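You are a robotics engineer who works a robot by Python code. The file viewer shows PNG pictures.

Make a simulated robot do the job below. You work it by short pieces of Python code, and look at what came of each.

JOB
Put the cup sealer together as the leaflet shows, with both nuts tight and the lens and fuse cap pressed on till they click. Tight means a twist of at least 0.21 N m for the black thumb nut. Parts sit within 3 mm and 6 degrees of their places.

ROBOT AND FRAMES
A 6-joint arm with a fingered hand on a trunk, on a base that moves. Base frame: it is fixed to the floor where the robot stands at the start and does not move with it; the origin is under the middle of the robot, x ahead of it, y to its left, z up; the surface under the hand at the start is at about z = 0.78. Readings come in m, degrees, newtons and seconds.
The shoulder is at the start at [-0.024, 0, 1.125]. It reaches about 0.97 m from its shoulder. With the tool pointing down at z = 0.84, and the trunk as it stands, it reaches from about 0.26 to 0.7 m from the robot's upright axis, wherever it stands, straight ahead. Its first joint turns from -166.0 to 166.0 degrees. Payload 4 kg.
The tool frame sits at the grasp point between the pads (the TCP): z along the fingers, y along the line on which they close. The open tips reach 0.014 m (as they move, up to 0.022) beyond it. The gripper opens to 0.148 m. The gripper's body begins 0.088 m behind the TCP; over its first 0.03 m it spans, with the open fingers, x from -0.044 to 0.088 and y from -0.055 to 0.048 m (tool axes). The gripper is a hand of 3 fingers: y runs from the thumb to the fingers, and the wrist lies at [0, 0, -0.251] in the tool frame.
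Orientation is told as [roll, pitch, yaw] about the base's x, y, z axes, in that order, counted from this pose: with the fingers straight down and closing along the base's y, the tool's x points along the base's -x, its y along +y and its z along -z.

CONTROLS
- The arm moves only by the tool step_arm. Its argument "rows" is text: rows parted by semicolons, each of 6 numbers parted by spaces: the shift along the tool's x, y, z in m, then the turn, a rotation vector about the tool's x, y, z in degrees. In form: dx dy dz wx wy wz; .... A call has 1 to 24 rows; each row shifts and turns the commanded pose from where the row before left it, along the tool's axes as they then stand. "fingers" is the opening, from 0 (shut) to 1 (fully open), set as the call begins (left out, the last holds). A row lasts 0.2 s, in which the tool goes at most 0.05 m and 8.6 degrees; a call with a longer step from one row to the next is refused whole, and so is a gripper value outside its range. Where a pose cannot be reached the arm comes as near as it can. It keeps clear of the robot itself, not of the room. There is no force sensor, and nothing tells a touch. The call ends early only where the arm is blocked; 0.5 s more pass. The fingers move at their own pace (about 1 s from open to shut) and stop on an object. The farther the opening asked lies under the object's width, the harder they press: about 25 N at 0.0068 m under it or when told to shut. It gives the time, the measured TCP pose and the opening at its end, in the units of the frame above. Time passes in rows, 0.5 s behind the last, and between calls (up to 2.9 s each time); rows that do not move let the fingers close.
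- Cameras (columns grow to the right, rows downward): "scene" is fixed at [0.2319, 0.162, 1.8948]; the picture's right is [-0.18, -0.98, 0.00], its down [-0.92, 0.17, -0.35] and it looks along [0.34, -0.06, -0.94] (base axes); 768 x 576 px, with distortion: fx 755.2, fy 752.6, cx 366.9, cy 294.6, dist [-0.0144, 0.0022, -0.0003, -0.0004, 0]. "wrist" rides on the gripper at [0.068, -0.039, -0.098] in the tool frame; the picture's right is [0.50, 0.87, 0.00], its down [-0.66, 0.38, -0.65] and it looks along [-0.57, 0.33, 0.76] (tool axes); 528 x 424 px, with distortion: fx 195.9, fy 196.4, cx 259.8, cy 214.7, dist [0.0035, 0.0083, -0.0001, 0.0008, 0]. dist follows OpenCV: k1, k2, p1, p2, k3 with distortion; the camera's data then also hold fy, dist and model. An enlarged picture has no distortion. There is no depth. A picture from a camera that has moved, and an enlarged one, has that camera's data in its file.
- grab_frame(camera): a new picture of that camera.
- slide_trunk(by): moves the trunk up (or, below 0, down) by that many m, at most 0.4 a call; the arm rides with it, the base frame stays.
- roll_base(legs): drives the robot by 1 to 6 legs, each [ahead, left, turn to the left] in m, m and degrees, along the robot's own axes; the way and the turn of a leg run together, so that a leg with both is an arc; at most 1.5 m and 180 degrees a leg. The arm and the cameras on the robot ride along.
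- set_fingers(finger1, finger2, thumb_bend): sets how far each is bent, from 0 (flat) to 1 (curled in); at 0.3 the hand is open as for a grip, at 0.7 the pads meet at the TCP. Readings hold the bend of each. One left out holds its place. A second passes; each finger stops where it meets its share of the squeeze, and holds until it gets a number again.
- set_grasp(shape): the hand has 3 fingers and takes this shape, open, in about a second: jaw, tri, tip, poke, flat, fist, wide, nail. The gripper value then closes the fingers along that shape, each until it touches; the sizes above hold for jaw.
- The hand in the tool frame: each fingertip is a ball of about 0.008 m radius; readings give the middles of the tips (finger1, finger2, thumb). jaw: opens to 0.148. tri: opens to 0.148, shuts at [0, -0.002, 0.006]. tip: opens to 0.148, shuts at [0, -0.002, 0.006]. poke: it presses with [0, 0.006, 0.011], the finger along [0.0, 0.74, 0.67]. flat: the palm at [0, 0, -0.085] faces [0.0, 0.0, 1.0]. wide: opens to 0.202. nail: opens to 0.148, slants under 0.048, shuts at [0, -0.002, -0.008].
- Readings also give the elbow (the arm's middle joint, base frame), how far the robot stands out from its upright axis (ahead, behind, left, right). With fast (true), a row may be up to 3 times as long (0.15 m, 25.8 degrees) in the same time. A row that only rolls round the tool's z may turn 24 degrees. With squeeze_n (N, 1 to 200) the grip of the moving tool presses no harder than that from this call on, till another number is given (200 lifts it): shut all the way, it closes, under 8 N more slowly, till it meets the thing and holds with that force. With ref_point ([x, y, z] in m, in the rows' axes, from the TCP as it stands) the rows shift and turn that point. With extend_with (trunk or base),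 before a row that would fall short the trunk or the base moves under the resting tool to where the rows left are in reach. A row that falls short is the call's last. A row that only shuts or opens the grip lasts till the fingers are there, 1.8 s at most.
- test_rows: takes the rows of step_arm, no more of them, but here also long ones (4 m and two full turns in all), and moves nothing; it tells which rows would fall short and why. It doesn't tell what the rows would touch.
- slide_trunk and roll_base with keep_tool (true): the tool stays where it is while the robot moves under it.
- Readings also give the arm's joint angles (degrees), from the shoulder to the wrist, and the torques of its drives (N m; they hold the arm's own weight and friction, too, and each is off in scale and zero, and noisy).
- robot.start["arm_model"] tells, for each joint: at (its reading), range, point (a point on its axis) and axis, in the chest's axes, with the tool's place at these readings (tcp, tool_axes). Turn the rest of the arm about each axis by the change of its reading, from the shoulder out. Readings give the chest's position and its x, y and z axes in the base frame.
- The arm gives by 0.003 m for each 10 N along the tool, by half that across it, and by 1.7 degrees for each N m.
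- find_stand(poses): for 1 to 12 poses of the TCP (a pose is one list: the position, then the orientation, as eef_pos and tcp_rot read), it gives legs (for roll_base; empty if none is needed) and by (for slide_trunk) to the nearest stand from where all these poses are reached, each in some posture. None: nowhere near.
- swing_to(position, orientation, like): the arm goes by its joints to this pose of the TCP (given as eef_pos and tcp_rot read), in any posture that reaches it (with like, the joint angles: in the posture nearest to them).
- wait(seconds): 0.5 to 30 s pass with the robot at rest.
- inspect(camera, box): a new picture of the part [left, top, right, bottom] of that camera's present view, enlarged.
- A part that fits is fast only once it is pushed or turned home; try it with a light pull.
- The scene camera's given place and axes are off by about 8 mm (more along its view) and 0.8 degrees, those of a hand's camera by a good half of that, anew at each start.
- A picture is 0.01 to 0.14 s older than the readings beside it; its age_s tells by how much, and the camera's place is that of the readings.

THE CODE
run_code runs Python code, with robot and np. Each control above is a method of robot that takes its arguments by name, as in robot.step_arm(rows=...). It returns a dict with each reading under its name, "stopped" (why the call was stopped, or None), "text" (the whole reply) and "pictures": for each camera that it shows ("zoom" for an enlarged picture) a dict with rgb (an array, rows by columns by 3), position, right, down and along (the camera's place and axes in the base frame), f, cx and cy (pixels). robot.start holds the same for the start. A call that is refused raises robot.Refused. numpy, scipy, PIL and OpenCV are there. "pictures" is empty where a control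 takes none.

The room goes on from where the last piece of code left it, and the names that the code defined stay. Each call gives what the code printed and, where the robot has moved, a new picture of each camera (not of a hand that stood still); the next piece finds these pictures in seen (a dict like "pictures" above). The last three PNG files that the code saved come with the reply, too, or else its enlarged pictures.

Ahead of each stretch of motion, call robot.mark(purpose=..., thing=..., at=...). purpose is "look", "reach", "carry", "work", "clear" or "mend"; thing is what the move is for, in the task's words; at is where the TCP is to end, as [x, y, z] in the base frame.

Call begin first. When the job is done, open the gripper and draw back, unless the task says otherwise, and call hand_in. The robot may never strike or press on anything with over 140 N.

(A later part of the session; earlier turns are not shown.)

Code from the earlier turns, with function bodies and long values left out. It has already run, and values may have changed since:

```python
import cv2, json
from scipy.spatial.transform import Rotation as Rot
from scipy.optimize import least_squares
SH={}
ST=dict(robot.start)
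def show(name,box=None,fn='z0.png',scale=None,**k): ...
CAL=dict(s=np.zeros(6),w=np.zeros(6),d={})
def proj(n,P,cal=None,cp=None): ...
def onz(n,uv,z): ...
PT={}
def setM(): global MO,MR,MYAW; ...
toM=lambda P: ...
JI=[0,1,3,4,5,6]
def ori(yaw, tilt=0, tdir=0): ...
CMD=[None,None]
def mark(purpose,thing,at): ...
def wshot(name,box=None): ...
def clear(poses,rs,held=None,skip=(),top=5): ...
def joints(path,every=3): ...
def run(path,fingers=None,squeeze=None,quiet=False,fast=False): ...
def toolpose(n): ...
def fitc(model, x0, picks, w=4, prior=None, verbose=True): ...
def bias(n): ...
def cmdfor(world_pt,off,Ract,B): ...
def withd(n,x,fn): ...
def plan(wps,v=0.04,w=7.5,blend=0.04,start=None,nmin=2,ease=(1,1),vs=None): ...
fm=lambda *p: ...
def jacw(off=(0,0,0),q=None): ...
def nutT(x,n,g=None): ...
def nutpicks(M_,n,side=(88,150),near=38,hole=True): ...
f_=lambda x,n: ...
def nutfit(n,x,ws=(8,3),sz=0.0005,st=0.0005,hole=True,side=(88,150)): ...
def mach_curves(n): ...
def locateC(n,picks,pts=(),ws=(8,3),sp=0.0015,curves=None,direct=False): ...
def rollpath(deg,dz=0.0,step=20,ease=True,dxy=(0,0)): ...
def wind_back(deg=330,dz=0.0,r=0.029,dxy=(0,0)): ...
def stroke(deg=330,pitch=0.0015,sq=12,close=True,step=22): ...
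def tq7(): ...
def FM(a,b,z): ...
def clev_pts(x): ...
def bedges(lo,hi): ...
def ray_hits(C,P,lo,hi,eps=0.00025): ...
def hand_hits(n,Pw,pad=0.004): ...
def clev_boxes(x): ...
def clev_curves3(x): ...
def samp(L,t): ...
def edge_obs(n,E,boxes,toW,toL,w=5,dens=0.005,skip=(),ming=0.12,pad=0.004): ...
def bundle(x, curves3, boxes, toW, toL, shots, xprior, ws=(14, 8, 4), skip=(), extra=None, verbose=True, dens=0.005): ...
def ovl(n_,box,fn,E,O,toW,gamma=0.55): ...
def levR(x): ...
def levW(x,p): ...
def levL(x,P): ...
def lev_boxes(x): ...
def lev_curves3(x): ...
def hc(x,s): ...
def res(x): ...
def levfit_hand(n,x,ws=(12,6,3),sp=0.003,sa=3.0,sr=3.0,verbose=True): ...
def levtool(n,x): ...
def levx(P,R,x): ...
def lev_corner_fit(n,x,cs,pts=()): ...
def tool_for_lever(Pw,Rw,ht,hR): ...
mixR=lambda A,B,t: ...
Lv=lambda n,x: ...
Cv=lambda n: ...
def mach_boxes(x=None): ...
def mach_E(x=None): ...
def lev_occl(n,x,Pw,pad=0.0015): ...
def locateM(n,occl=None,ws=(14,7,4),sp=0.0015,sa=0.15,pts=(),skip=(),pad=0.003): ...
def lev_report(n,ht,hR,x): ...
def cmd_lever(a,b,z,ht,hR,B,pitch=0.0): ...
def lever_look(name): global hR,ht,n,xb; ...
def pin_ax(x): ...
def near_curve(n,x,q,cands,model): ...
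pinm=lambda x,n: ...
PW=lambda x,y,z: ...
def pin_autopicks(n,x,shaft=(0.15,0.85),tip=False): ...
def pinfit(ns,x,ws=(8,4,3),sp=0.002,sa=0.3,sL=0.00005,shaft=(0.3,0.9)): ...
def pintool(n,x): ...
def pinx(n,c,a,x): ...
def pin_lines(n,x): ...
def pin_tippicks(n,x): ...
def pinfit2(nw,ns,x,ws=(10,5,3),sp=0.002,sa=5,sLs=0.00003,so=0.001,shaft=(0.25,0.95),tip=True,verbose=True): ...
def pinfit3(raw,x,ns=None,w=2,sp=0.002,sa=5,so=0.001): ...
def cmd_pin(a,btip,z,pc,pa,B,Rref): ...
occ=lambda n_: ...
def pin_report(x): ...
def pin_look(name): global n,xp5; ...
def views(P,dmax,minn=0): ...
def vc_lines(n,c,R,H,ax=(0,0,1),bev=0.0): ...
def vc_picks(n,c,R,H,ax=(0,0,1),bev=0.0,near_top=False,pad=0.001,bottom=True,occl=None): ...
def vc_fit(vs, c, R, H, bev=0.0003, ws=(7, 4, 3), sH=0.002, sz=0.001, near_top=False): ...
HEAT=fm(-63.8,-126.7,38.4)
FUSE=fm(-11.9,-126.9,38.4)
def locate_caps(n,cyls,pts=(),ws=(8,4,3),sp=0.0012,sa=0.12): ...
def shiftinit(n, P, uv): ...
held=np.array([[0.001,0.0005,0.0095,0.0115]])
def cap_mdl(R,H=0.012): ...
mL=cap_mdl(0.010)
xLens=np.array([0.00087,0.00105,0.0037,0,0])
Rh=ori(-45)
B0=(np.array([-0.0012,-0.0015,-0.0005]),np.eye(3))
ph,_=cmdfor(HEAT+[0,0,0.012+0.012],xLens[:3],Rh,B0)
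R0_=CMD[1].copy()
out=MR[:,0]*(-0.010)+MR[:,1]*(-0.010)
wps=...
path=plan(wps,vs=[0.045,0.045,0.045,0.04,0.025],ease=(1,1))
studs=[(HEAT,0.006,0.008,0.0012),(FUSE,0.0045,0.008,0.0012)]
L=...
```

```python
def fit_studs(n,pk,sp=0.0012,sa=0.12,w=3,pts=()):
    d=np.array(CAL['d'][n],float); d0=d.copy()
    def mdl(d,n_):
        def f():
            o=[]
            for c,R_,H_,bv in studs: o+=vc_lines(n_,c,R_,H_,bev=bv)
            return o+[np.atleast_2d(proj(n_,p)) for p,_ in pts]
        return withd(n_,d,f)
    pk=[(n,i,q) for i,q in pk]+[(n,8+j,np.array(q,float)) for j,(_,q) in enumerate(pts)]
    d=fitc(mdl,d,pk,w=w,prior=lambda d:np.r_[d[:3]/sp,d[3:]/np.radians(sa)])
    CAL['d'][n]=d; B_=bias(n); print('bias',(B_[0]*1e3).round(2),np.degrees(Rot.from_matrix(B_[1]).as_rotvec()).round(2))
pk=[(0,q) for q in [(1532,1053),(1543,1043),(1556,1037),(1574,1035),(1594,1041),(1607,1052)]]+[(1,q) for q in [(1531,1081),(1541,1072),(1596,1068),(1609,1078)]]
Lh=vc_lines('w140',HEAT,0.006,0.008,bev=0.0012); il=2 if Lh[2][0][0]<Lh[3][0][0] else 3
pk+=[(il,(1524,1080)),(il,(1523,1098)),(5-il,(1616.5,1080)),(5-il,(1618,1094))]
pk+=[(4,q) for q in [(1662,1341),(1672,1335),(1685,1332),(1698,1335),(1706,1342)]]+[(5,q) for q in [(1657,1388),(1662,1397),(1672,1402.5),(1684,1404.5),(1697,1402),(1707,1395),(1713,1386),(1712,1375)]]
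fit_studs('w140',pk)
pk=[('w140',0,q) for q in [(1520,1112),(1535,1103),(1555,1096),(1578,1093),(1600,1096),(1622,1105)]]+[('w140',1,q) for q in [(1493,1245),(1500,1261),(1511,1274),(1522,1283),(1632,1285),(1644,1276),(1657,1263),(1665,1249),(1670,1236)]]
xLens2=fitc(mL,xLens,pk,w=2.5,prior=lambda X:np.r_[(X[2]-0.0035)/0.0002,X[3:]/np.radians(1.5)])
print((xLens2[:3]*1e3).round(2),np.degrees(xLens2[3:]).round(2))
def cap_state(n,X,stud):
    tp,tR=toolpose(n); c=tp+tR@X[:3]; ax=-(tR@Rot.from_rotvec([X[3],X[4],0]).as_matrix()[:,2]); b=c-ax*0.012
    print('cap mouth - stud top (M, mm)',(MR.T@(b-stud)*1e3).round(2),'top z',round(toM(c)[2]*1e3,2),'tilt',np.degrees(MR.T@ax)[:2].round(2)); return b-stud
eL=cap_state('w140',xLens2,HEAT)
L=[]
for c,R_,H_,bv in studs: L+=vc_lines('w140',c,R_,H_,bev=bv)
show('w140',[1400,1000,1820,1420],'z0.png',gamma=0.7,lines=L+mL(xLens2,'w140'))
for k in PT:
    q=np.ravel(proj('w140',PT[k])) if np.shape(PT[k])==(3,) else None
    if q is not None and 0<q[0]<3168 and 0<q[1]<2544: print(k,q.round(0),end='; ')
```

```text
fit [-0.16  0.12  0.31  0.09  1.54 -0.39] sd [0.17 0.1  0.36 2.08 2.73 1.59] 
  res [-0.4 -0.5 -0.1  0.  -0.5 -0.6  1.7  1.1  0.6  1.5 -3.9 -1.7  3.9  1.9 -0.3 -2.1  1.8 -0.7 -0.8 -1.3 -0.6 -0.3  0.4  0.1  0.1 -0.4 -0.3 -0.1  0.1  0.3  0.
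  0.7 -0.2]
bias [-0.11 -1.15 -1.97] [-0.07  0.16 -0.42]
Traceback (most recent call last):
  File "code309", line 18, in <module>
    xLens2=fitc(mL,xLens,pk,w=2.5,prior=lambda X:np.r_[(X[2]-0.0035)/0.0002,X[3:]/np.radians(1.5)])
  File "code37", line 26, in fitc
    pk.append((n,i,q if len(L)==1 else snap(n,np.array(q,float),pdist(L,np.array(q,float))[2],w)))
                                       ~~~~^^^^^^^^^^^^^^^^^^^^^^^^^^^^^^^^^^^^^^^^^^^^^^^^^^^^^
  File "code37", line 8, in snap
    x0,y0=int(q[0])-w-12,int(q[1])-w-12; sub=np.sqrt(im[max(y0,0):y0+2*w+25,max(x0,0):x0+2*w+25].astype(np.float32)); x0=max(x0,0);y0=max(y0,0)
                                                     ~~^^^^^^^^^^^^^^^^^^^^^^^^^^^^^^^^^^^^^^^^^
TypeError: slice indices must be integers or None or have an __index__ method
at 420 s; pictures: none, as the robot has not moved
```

```python
pk=[(0,q) for q in [(1532,1053),(1543,1043),(1556,1037),(1574,1035),(1594,1041),(1607,1052)]]
pk+=[(il,(1524,1080)),(il,(1523,1098)),(5-il,(1616.5,1080)),(5-il,(1618,1094))]
pk+=[(4,q) for q in [(1662,1341),(1672,1335),(1685,1332),(1698,1335),(1706,1342)]]+[(5,q) for q in [(1657,1388),(1662,1397),(1672,1402.5),(1684,1404.5),(1697,1402),(1707,1395),(1713,1386),(1712,1375)]]
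fit_studs('w140',pk,w=0)
pk=[('w140',0,q) for q in [(1520,1112),(1535,1103),(1555,1096),(1578,1093),(1600,1096),(1622,1105)]]+[('w140',1,q) for q in [(1493,1245),(1500,1261),(1511,1274),(1522,1283),(1632,1285),(1644,1276),(1657,1263),(1665,1249),(1670,1236)]]
xLens2=fitc(mL,xLens,pk,w=0,prior=lambda X:np.r_[(X[2]-0.0035)/0.0002,X[3:]/np.radians(1.5)])
print((xLens2[:3]*1e3).round(2),np.degrees(xLens2[3:]).round(2))
def cap_state(n,X,stud):
    tp,tR=toolpose(n); c=tp+tR@X[:3]; ax=-(tR@Rot.from_rotvec([X[3],X[4],0]).as_matrix()[:,2]); b=c-ax*0.012
    print('cap mouth - stud top (M, mm)',(MR.T@(b-stud)*1e3).round(2),'top z',round(toM(c)[2]*1e3,2),'tilt',np.degrees(MR.T@ax)[:2].round(2)); return b-stud
eL=cap_state('w140',xLens2,HEAT)
L=[]
for c,R_,H_,bv in studs: L+=vc_lines('w140',c,R_,H_,bev=bv)
show('w140',[1400,1000,1820,1420],'z0.png',gamma=0.7,lines=L+mL(xLens2,'w140'))
pts={}
for k in PT:
    q=np.ravel(proj('w140',PT[k])) if np.shape(PT[k])==(3,) else None
    if q is not None and 0<q[0]<3168 and 0<q[1]<2544: print(k,q.round(0),end='; '); pts[k]=q
show('w140',[1200,500,2800,1900],'z1.png',gamma=0.7,pts=pts)
```

```text
fit [-0.29  0.14  0.23  0.02  0.91 -0.65] sd [0.17 0.09 0.3  2.08 2.09 1.44] 
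  res [ 0.   0.3  0.5  0.7  0.  -0.7 -0.8 -0.6  0.9  0.4 -2.7 -1.9 -0.4 -0.3 -0.9 -1.9 -1.1 -0.8 -0.1 -0.1 -1.1 -1.  -0.5 -0.2  0.1  0.2  0.   0.4 -0.3]
bias [-0.25 -1.13 -2.06] [-0.07  0.12 -0.44]
fit [  0.89   1.37   3.53   8.8  -27.23] sd [ 0.21  0.14  0.17 19.92 26.31] 
  res [ 0.5  0.4  0.3  0.5 -0.3 -1.3 -1.2 -0.4 -0.2  0.3  0.9  0.1  0.1 -0.5 -0.3  0.1  0.3 -1. ]
[0.89 1.37 3.53] [ 0.5  -1.56]
cap mouth - stud top (M, mm) [ 1.31  0.18 10.62] top z 61.02 tilt [-0.48  1.58]
plL [802. 949.]; plR [   5. 1126.]; pl1 [ 994. 1033.]; pl2 [853. 791.]; pc1 [ 750. 1192.]; pc2 [ 383. 1262.]; pc3 [381. 739.]; barL [1089. 1405.]; barC [ 758. 1457.]; barR [ 452. 1504.]; redL [1239. 1689.]; redR [ 686. 1754.]; plun [ 822. 2032.]; b1nl [983. 474.]; b1fr [ 704. 1707.]; b1fl [1483. 1611.]; heat [1571. 1112.]; fuse [1685. 1391.]; b2nl [1555. 1665.]; b2nr [ 686. 1763.]; b2fl [1664. 1956.]; b2fr [1024. 2007.]; b3fr [3108. 1328.]; rollL [1609. 2013.]; rollR [1314. 2035.]; r1L [1562. 1859.]; r1R [1238. 1889.]; r2L [1526. 1781.]; r2R [1173. 1817.]; bsfl [2827. 1601.]; bsfr [1775. 1778.]; bsnr [1303.  826.]; levH [1058. 2057.]; lev1 [1030. 2082.]; pinT [1069. 1819.]; gfkL [2699. 1723.]; gfkR [2262. 1790.]; rfkR [2323. 1623.]; rfkL [2938. 1512.]; ffkR [2406.  858.]; gpL [2781. 1784.]; bsi [2824. 1601.]; lfA [2774. 1689.]; lfB [2526. 1722.]; rfLf [2653. 1314.];
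at 420 s; pictures: z0.png, z1.png
```

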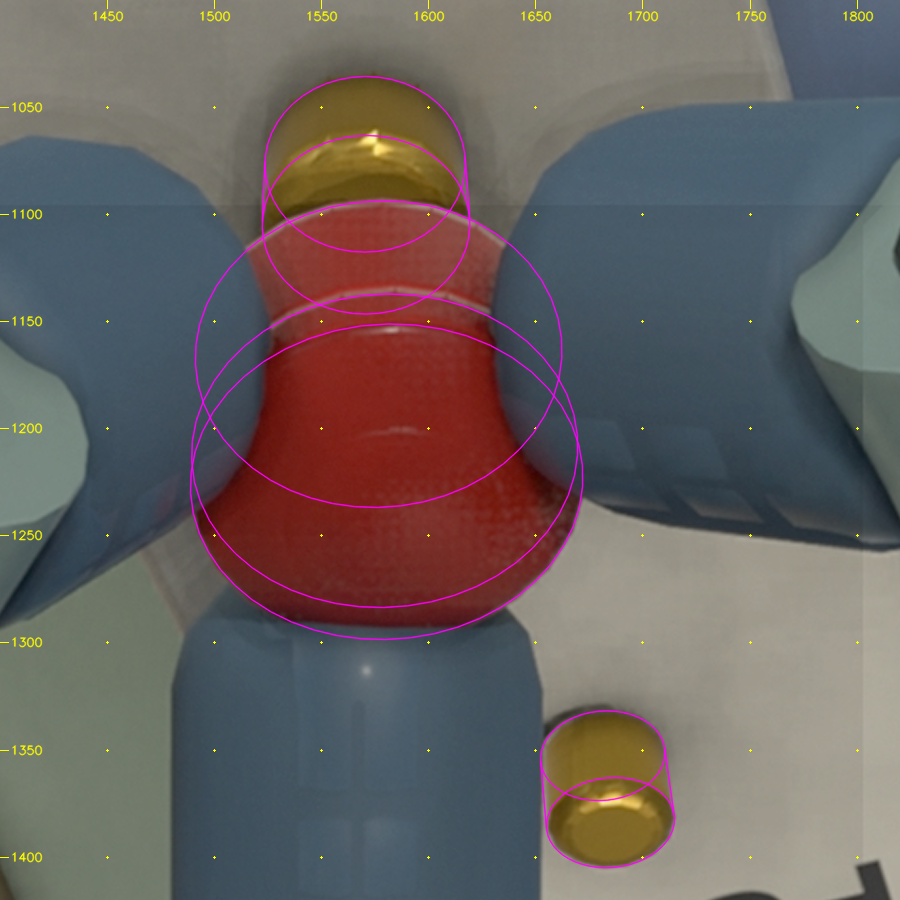

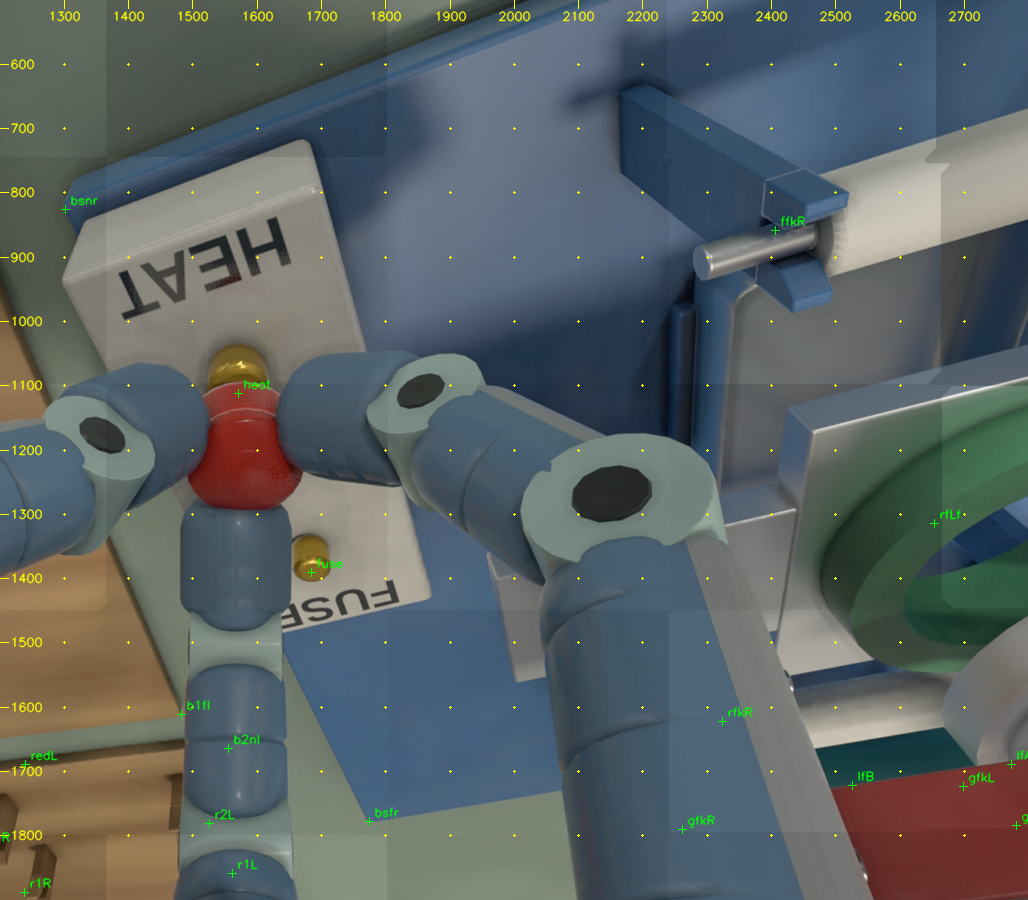

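```python
p1=CMD[0]-eL+[0,0,0.002]
run(plan([(p1,CMD[1])],v=0.005))
def seed(n,m):
    B=bias_at[m]
    CAL['d'][n]=np.r_[CMD[0]+B[0]-SH[n]['tp'],Rot.from_matrix(B[1]@CMD[1]@SH[n]['tR'].T).as_rotvec()]
bias_at={'w140':(np.array([-0.25,-1.13,-2.06])*1e-3,Rot.from_rotvec(np.radians([-0.07,0.12,-0.44])).as_matrix())}
wshot('w141',[200,100,340,270]); seed('w141','w140')
def studlines(n):
    L=[]
    for c,R_,H_,bv in studs: L+=vc_lines(n,c,R_,H_,bev=bv)
    return L
show('w141',[1420,1000,1740,1320],'z0.png',gamma=0.7,lines=studlines('w141')+mL(xLens2,'w141'))
show('w141',[1420,1000,1740,1320],'z1.png',gamma=0.7)
show('w141',[1610,1340,1770,1500],'z2.png',gamma=0.7,lines=studlines('w141'))
```

```text
t=420.8 p=[ 0.4285 -0.0329  0.8567] rot=[-0.1, 0.0, -45.4] gap=0.0164 bend=[0.66, 0.67, 0.66] stop=None
   err mm=[-0.5 -0.4 -1.4] deg=[-0.07  0.07 -0.4 ]
   q=[5.3, 24.1, 0.0, 130.1, 2.0, 18.2, -51.7] tq=[0.59, -15.55, -0.4, -2.88, -0.09, -0.13, -0.23]
   tips=[[0.0136, 0.0083, 0.005], [-0.0124, 0.0071, 0.0051], [0.0003, -0.0133, 0.005]] chest=[0.0278, -0.0009, 1.1302]
w141 mount as told [ 0.0695 -0.0415 -0.0984] [-0.01  0.11 -0.06]
at 421 s; pictures: scene, wrist, z0.png, z1.png, z2.png
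```

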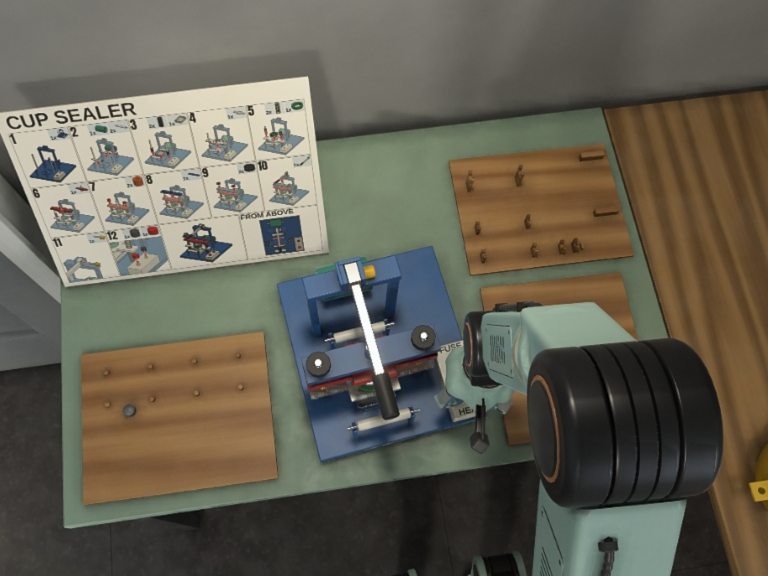

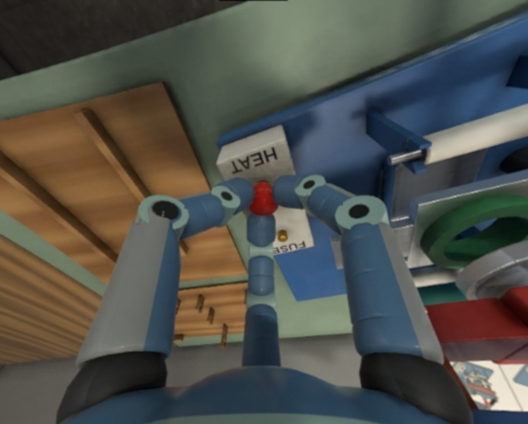

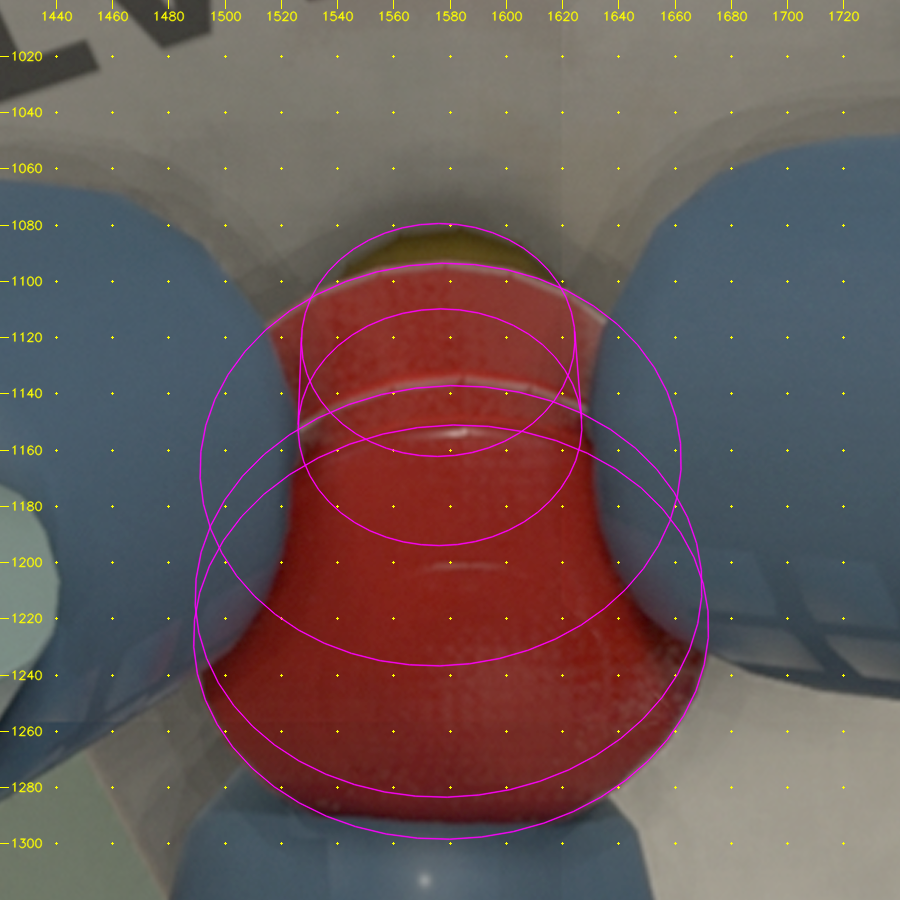

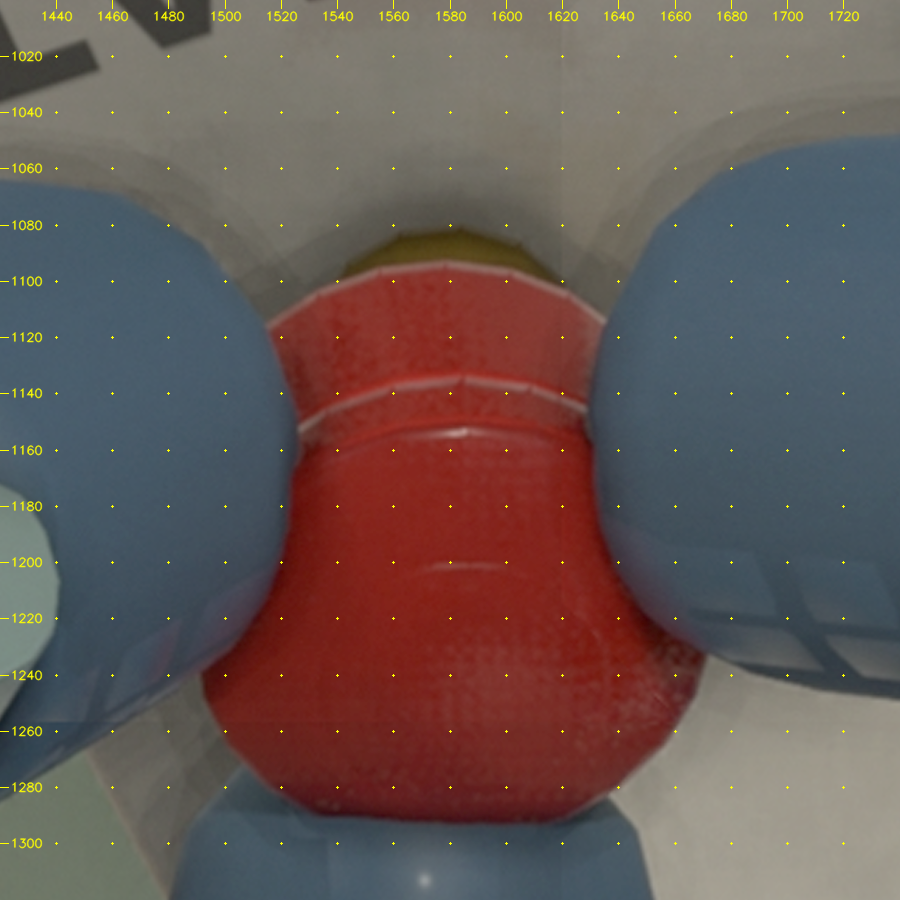

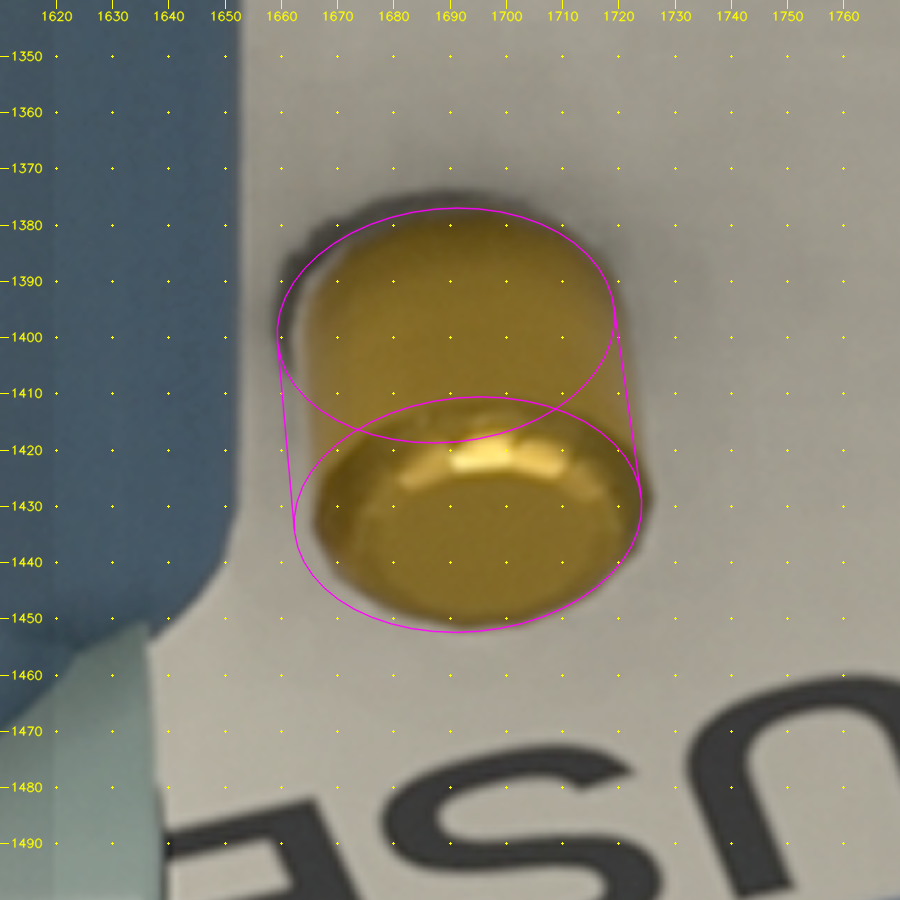

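```python
def gray(n):
    s=SH[n]
    if 'g' not in s:
        g=np.log(s['img'].astype(np.float32).mean(2)+8); s['g']=cv2.GaussianBlur(g,(0,0),1.2)
    return s['g']
def trackfeat(n0,n1,Ps,half=0.005,step=0.00016,srch=14):
    # Ps: points on horizontal planes; returns picks (P,uv in n1)
    out=[]; k=int(half/step); ar=np.arange(-k-srch,k+srch+1)*step
    A,Bm=np.meshgrid(ar,ar); G=A[...,None]*MR[:,0]+Bm[...,None]*MR[:,1]
    for P in Ps:
        W=(P+G).reshape(-1,3); im=[]; ok=True
        ring=W.reshape(len(ar),len(ar),3)[srch:-srch:8,srch:-srch:8].reshape(-1,3)
        for n in (n0,n1):
            if hand_hits(n,ring,pad=0.003).any(): ok=False; break
            uv=proj(n,W).reshape(len(ar),len(ar),2).astype(np.float32)
            if uv[...,0].min()<60 or uv[...,0].max()>3100 or uv[...,1].min()<60 or uv[...,1].max()>2480: ok=False; break
            g=cv2.remap(gray(n),uv[...,0],uv[...,1],cv2.INTER_LINEAR)
            if g.min()<np.log(8.5): ok=False; break
            im.append(g-cv2.GaussianBlur(g,(0,0),12))
        if not ok: continue
        c=cv2.matchTemplate(im[1],im[0][srch:-srch,srch:-srch],cv2.TM_CCOEFF_NORMED); j,i=np.unravel_index(c.argmax(),c.shape)
        if c[j,i]<0.8 or min(i,j)<1 or max(i,j)>2*srch-1: continue
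        H=np.array([[c[j,i+1]+c[j,i-1]-2*c[j,i],(c[j+1,i+1]+c[j-1,i-1]-c[j+1,i-1]-c[j-1,i+1])/4],[0,c[j+1,i]+c[j-1,i]-2*c[j,i]]]); H[1,0]=H[0,1]
        ev=-np.linalg.eigvalsh(H)
        if ev.min()<0.004: continue
        dx=-np.linalg.solve(H,[(c[j,i+1]-c[j,i-1])/2,(c[j+1,i]-c[j-1,i])/2])
        sh=(np.array([i,j])-srch+dx)*step
        out.append((P,np.ravel(proj(n1,P+sh[0]*MR[:,0]+sh[1]*MR[:,1]))))
    return out
def track(n0,n1,Ps,sa=0.15,it=2):
    dref=np.array(CAL['d'][n1],float)
    for _ in range(it):
        pk=trackfeat(n0,n1,Ps); P=np.array([p for p,_ in pk]); U=np.array([u for _,u in pk])
        def res(d): return np.r_[(withd(n1,d,lambda: proj(n1,P))-U).ravel()/0.5,(d[:3]-dref[:3])/0.003,(d[3:]-dref[3:])/np.radians(sa)]
        s=least_squares(res,np.array(CAL['d'][n1],float),x_scale=1e-3,loss='soft_l1'); CAL['d'][n1]=s.x
    sd=np.sqrt(np.diag(np.linalg.inv(s.jac.T@s.jac)))
    B_=bias(n1); bias_at[n1]=B_
    print(n1,len(pk),'feats rms px',round(float(np.sqrt(np.mean((s.fun[:-6]*0.5)**2))),2),'sd mm',(sd[:3]*1e3).round(2),'bias',(B_[0]*1e3).round(2),np.degrees(Rot.from_matrix(B_[1]).as_rotvec()).round(2))
    return pk
def onzM(n,uv,z): return onz(n,uv,MO[2]+z*1e-3)
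FE=[onzM('w140',q,30.4) for q in [(1420,955),(1465,940),(1510,920),(1555,900),(1600,885),(1630,870),(1690,1455),(1720,1450),(1750,1443),(1780,1435),(1805,1430)]]
FE+=[onzM('w140',q,0) for q in [(2200,440),(2270,410),(2340,385),(2420,355),(2500,325),(2580,300),(2720,250),(2800,220),(2880,190),(1775,1778)]]
print([ (toM(p)*1e3).round(0).tolist() for p in FE])
wshot('w141'); seed('w141','w140')
pk=track('w140','w141',FE)
eL=cap_state('w141',xLens2,HEAT)
show('w141',None,'z0.png',gamma=0.8,pts={i:u for i,(_,u) in enumerate(pk)})
show('w141',[1420,1000,1820,1480],'z1.png',gamma=0.7,lines=studlines('w141')+mL(xLens2,'w141'))
```

```text
[[-86.0, -138.0, 30.0], [-85.0, -132.0, 30.0], [-86.0, -126.0, 30.0], [-86.0, -121.0, 30.0], [-86.0, -115.0, 30.0], [-87.0, -111.0, 30.0], [12.0, -132.0, 30.0], [12.0, -127.0, 30.0], [12.0, -122.0, 30.0], [12.0, -117.0, 30.0], [12.0, -113.0, 30.0], [-100.0, -38.0, 0.0], [-100.0, -31.0, 0.0], [-100.0, -24.0, 0.0], [-100.0, -16.0, 0.0], [-99.0, -8.0, 0.0], [-99.0, -1.0, 0.0], [-98.0, 12.0, 0.0], [-98.0, 19.0, 0.0], [-98.0, 26.0, 0.0], [187.0, -154.0, 0.0]]
w141 mount as told [ 0.0695 -0.0415 -0.0984] [-0.01  0.11 -0.06]
w141 18 feats rms px 0.33 sd mm [0.04 0.04 0.08] bias [-1.3  -1.47 -1.25] [ 0.19  0.04 -0.48]
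cap mouth - stud top (M, mm) [-1.04 -0.18  2.82] top z 53.21 tilt [-0.58  1.33]
at 421 s; pictures: z0.png, z1.png
```

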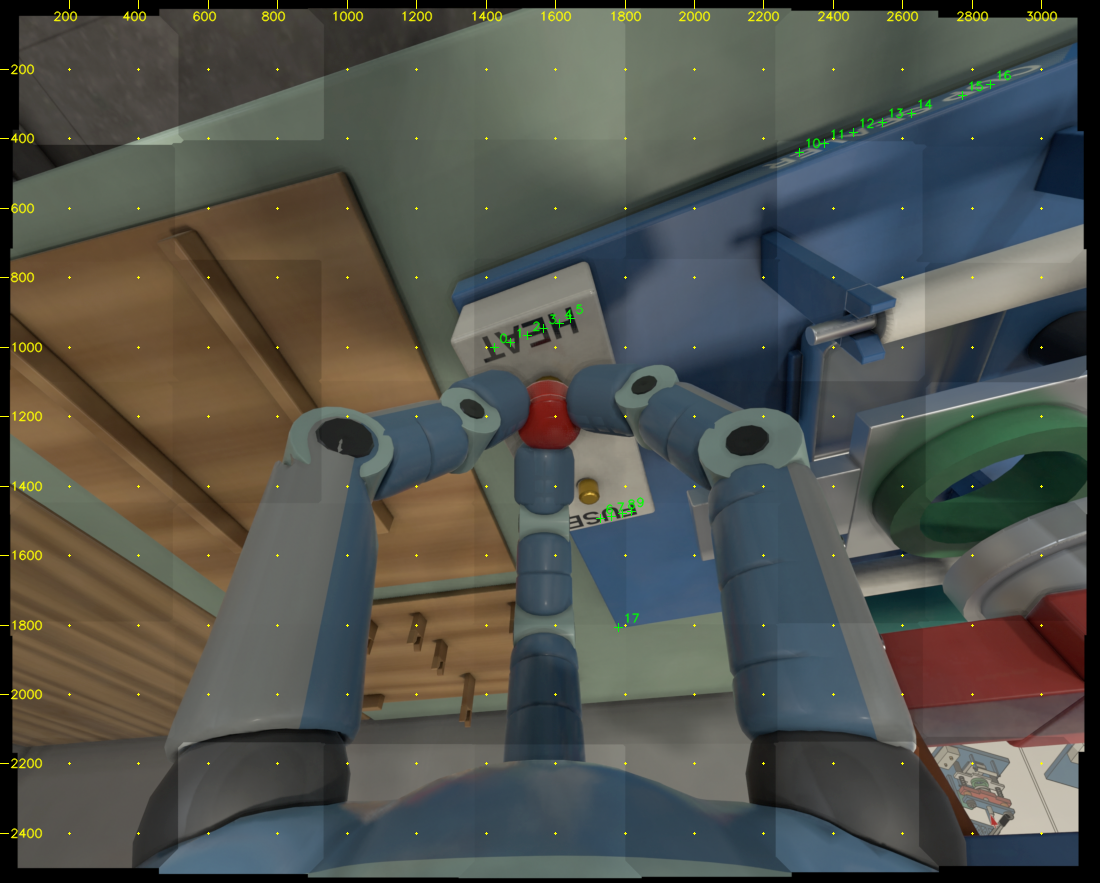

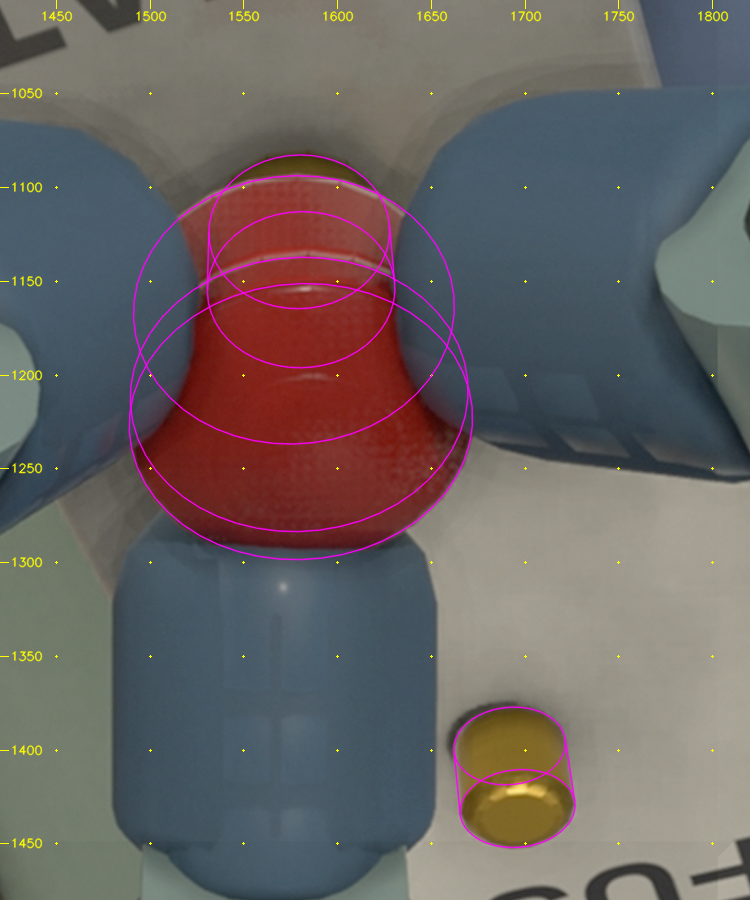

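```python
tq0=np.array(ST['joint torques'])
mark('work','press the red lens onto the HEAT stud',CMD[0]+[0.001,0,-0.011])
pa=CMD[0]+MR[:,0]*0.0009+MR[:,1]*0.00015+[0,0,-0.0012]; pb=pa+[0,0,-0.0098]
run(plan([(pa,CMD[1],0.001),(pb,CMD[1])],v=0.0025))
print('dtq',(np.array(ST['joint torques'])-tq0).round(2))
wshot('w142'); seed('w142','w141'); track('w140','w142',FE)
eL=cap_state('w142',xLens2,HEAT)
show('w142',[1420,1000,1740,1320],'z0.png',gamma=0.7,lines=mL(xLens2,'w142'))
show('w142',[1420,1000,1740,1320],'z1.png',gamma=0.7)
```

```text
t=422.5 p=[ 0.4294 -0.0342  0.8452] rot=[-0.1, 0.0, -45.4] gap=0.0169 bend=[0.66, 0.67, 0.66] stop=None
   err mm=[-0.5 -1.9 -1.9] deg=[-0.07  0.07 -0.4 ]
   q=[5.2, 25.9, 0.0, 129.8, 2.2, 16.7, -51.8] tq=[0.8, -14.75, -0.38, -2.76, 0.02, 0.1, -0.28]
   tips=[[0.0136, 0.0083, 0.005], [-0.0116, 0.0081, 0.0048], [0.0003, -0.0133, 0.005]] chest=[0.0278, -0.0011, 1.1302]
dtq [ 0.21  0.8   0.02  0.12  0.11  0.23 -0.05]
w142 mount as told [ 0.0695 -0.0406 -0.0982] [0.07 0.1  0.04]
w142 17 feats rms px 0.57 sd mm [0.04 0.03 0.09] bias [-1.37 -1.36 -1.35] [ 0.42  0.03 -0.49]
cap mouth - stud top (M, mm) [-0.2   0.14 -8.28] top z 42.12 tilt [-0.62  1.1 ]
at 422 s; pictures: scene, wrist, z0.png, z1.png
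```

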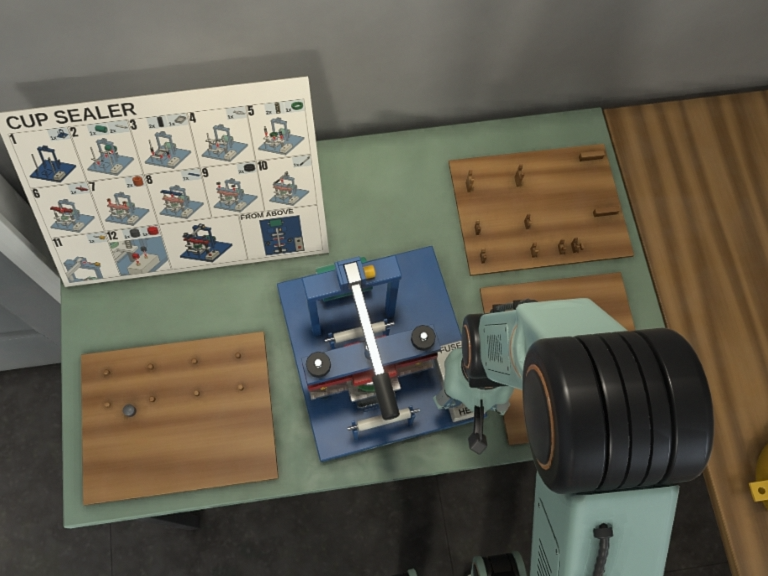

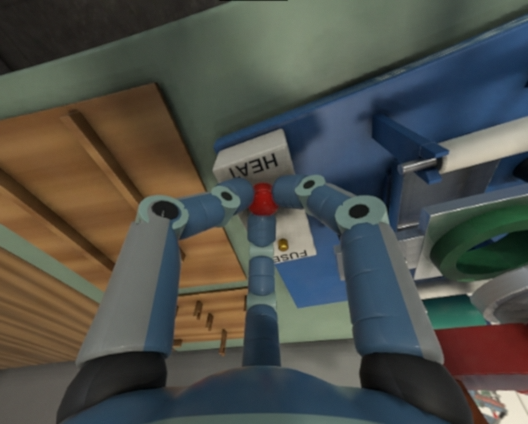

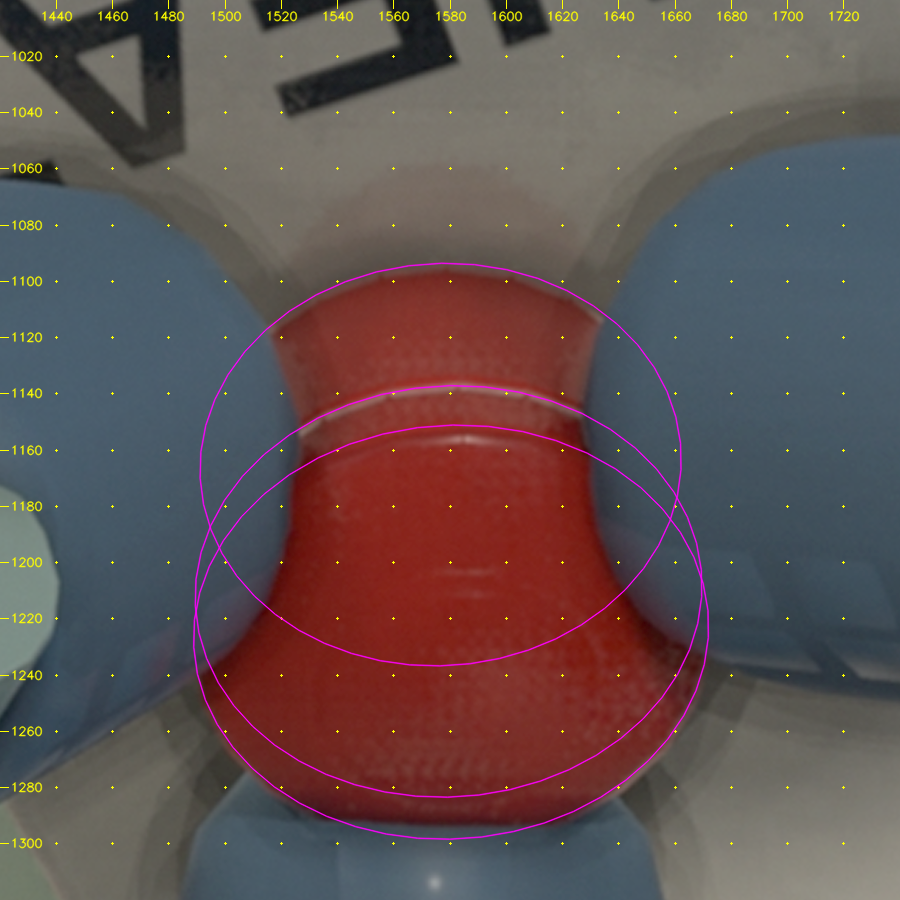

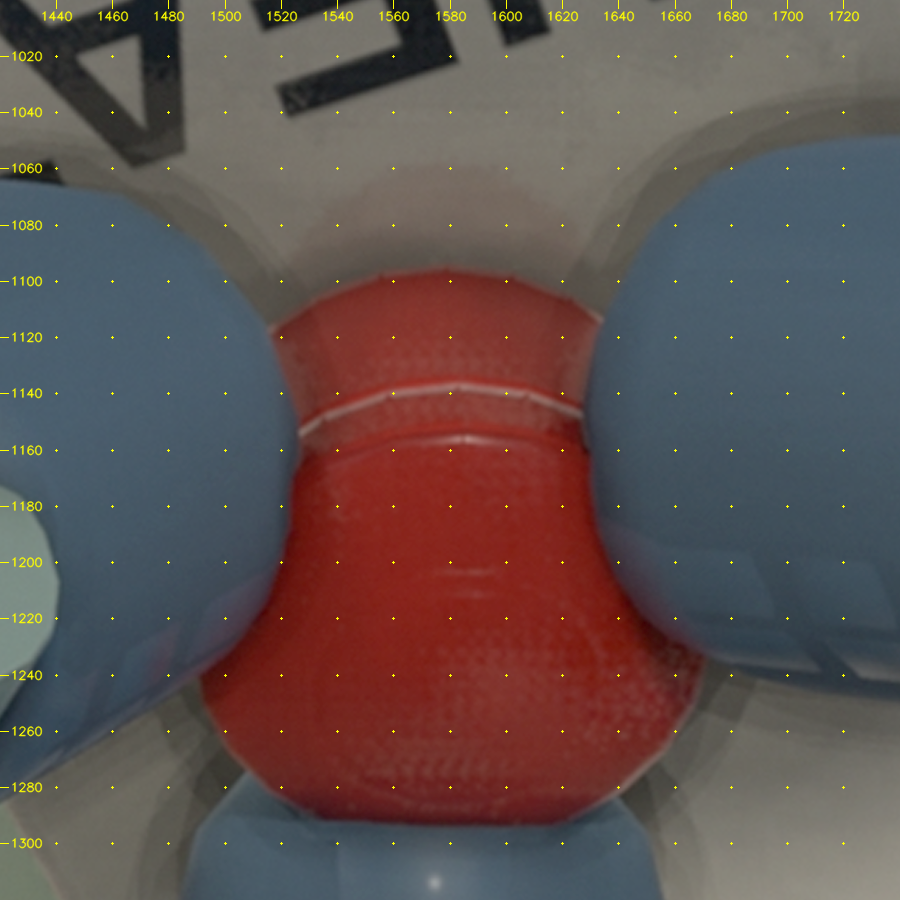

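```python
def force(tq0):
    Jv,Jw=jacw((0,0,0.01)); dt=(np.array(ST['joint torques'])-tq0)[JI]
    wgt=np.array([1/0.3,1/0.4,1/0.25,1/0.06,1/0.08,1/0.05])
    F=np.linalg.lstsq(Jv.T*wgt[:,None],dt*wgt,rcond=None)[0]
    print('dtq',dt.round(2),'force on hand (M, N)',(MR.T@-F).round(1)); return -F
force(tq0)
pseat=CMD[0].copy()
run(plan([(pseat+[0,0,-0.008],CMD[1])],v=0.0025),fingers=0,squeeze=25)
force(tq0)
wshot('w143'); seed('w143','w142'); CAL['d']['w143'][2]+=0.005; track('w140','w143',FE,it=3)
show('w143',[1420,1000,1740,1320],'z0.png',gamma=0.7,lines=mL(xLens2,'w143'))
show('w143',[1420,1000,1740,1320],'z1.png',gamma=0.7,lines=vc_lines('w143',HEAT+[0,0,0.004],0.010,0.012,bev=0.0003))
```

```text
dtq [ 0.21  0.8   0.12  0.11  0.23 -0.05] force on hand (M, N) [ 0.5 -0.5  0.8]
t=423.6 p=[ 0.4294 -0.0344  0.8433] rot=[0.1, -0.1, -45.4] gap=0.0181 bend=[0.67, 0.68, 0.66] stop=None
   err mm=[-0.5 -2.1  4.2] deg=[-0.   -0.14 -0.4 ]
   q=[5.3, 26.4, 0.0, 129.8, 2.5, 16.2, -52.2] tq=[0.11, -9.79, -0.47, -0.58, -0.08, -0.12, -0.19]
   tips=[[0.0144, 0.0079, 0.0042], [-0.0126, 0.0065, 0.0038], [-0.0005, -0.0131, 0.0041]] chest=[0.0261, -0.0002, 1.1299]
dtq [-0.48  5.76  2.3   0.01  0.01  0.04] force on hand (M, N) [-0.  -0.6 15.7]
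w143 mount as told [ 0.0695 -0.041  -0.097 ] [ 0.02 -0.01 -0.  ]
w143 16 feats rms px 0.83 sd mm [0.04 0.04 0.09] bias [-1.54 -1.69  4.36] [ 0.48 -0.15 -0.48]
at 424 s; pictures: scene, wrist, z0.png, z1.png
```

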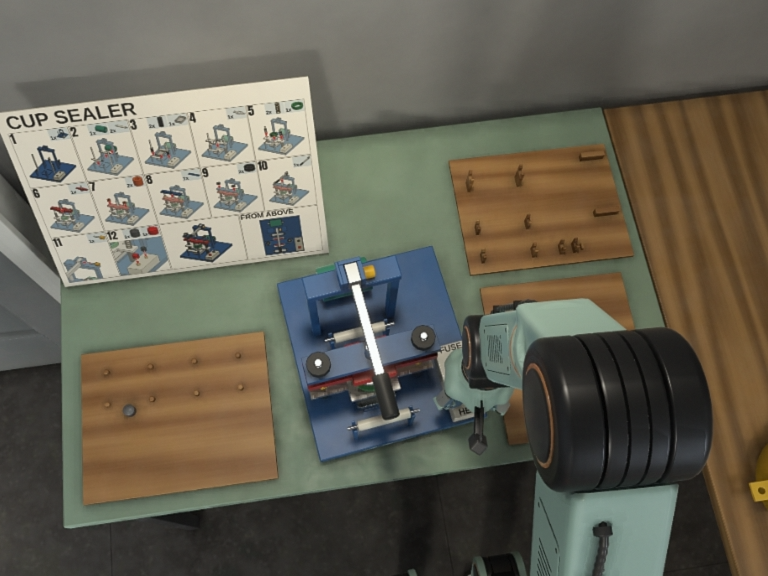

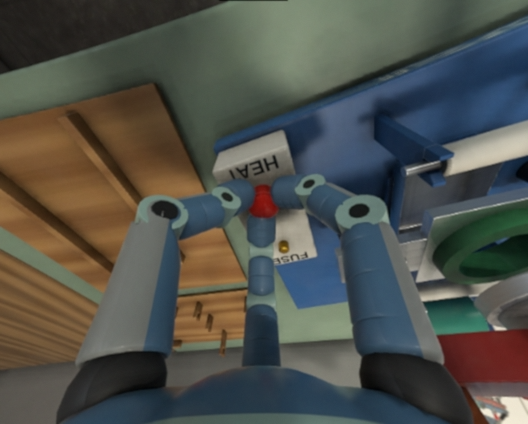

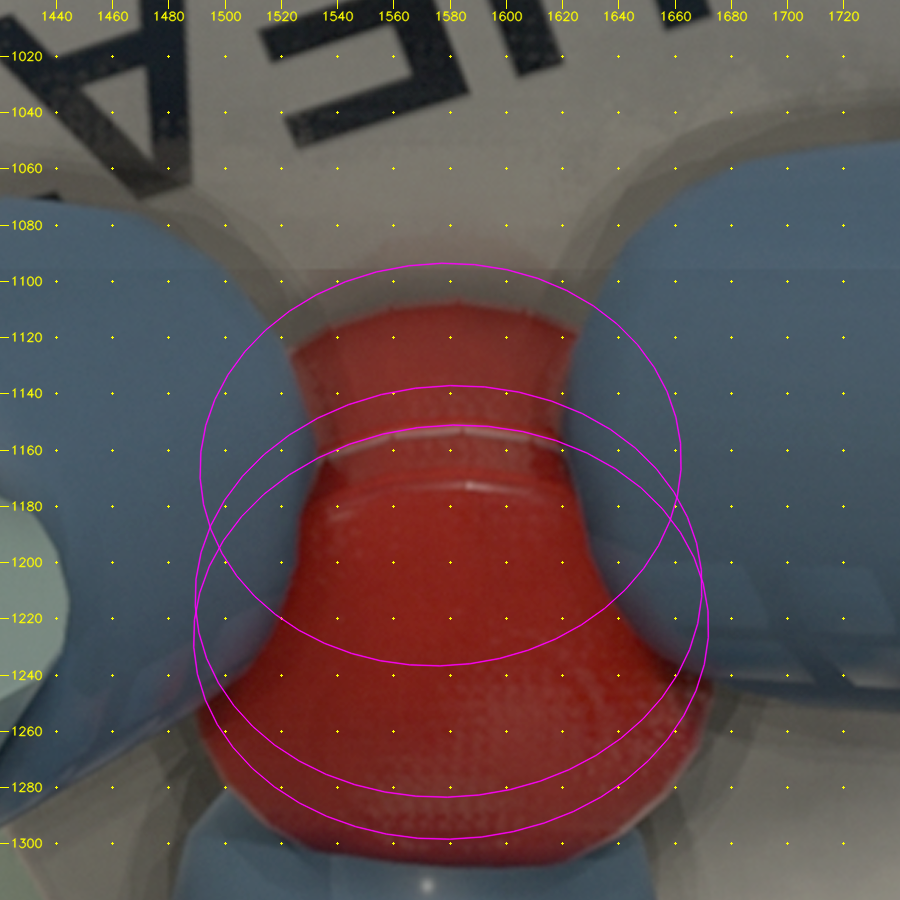

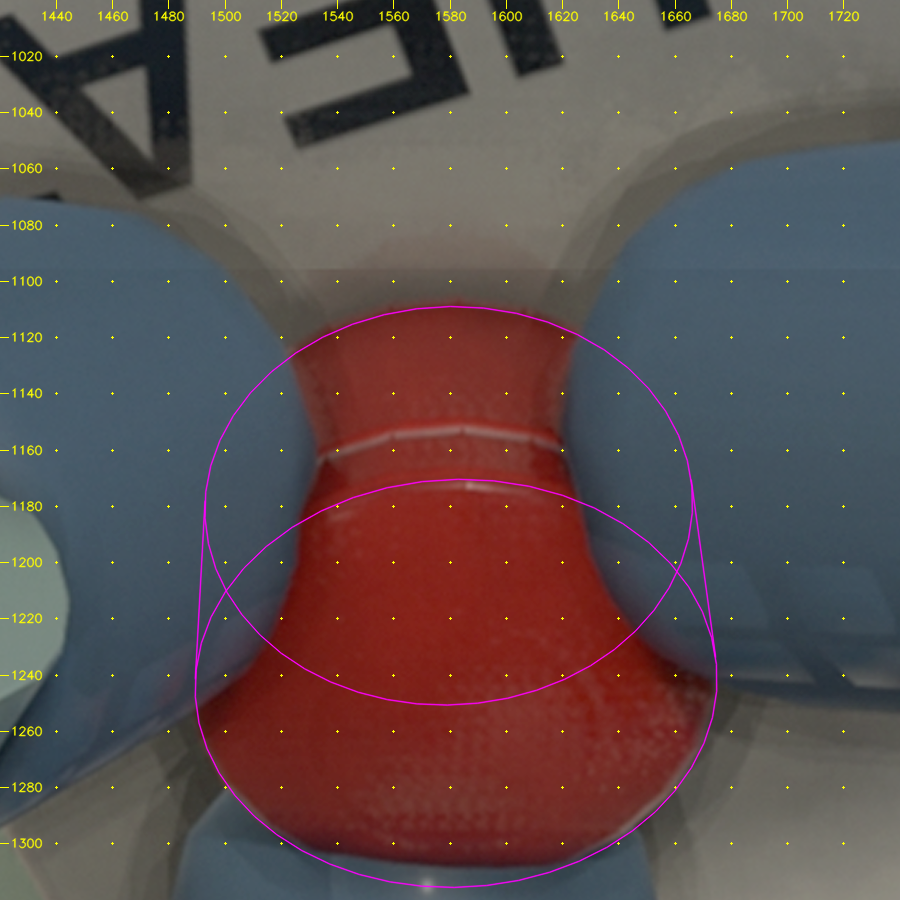

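```python
run(plan([(pseat+[0,0,-0.0108],CMD[1])],v=0.002)); force(tq0)
wshot('w144'); seed('w144','w143'); CAL['d']['w144'][2]+=0.002; track('w140','w144',FE,it=3)
show('w144',[1420,1020,1740,1340],'z0.png',gamma=0.7,lines=vc_lines('w144',HEAT+[0,0,0.004],0.010,0.012,bev=0.0003))
mark('work','light pull on the red lens',pseat+[0,0,0.002])
run(plan([(pseat+[0,0,0.0018],CMD[1])],v=0.004)); force(tq0)
wshot('w145'); seed('w145','w142'); CAL['d']['w145'][2]-=0.0015; track('w140','w145',FE,it=3)
show('w145',[1420,1020,1740,1340],'z1.png',gamma=0.7,lines=vc_lines('w145',HEAT+[0,0,0.004],0.010,0.012,bev=0.0003))
```

```text
t=424.3 p=[ 0.4295 -0.0344  0.8431] rot=[0.0, -0.1, -45.4] gap=0.0182 bend=[0.67, 0.68, 0.66] stop=None
   err mm=[-0.4 -2.1  6.8] deg=[-0.07 -0.07 -0.4 ]
   q=[5.2, 26.4, 0.0, 129.7, 2.1, 16.3, -51.7] tq=[-0.66, -6.53, -0.47, -0.59, 0.0, -0.17, -0.21]
   tips=[[0.0143, 0.007, 0.0042], [-0.0126, 0.0065, 0.0038], [-0.0005, -0.0131, 0.0041]] chest=[0.0257, -0.0005, 1.1298]
dtq [-1.25  9.02  2.29  0.09 -0.04  0.02] force on hand (M, N) [-1.  -2.  23.4]
w144 mount as told [ 0.0696 -0.0411 -0.0969] [-0.01 -0.04  0.01]
w144 16 feats rms px 0.79 sd mm [0.05 0.04 0.09] bias [-1.44 -1.72  6.95] [ 0.44 -0.13 -0.48]
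t=425.7 p=[ 0.4297 -0.0337  0.8472] rot=[-0.1, 0.0, -45.3] gap=0.0176 bend=[0.66, 0.68, 0.66] stop=None
   err mm=[-0.2 -1.4 -1.7] deg=[-0.07  0.07 -0.3 ]
   q=[5.2, 25.7, 0.0, 129.9, 2.2, 16.9, -51.9] tq=[0.27, -15.99, -0.58, -2.56, -0.17, -0.05, -0.19]
   tips=[[0.0151, 0.0076, 0.0054], [-0.0126, 0.0065, 0.0038], [-0.0005, -0.0131, 0.0041]] chest=[0.0265, -0.0003, 1.1289]
dtq [-0.32 -0.44  0.32 -0.08  0.08  0.04] force on hand (M, N) [ 0.5 -0.  -1. ]
w145 mount as told [ 0.0701 -0.0406 -0.097 ] [-0.01 -0.04  0.08]
w145 17 feats rms px 0.54 sd mm [0.04 0.03 0.09] bias [-1.52 -1.68 -1.73] [ 0.42  0.01 -0.47]
at 426 s; pictures: scene, wrist, z0.png, z1.png
```

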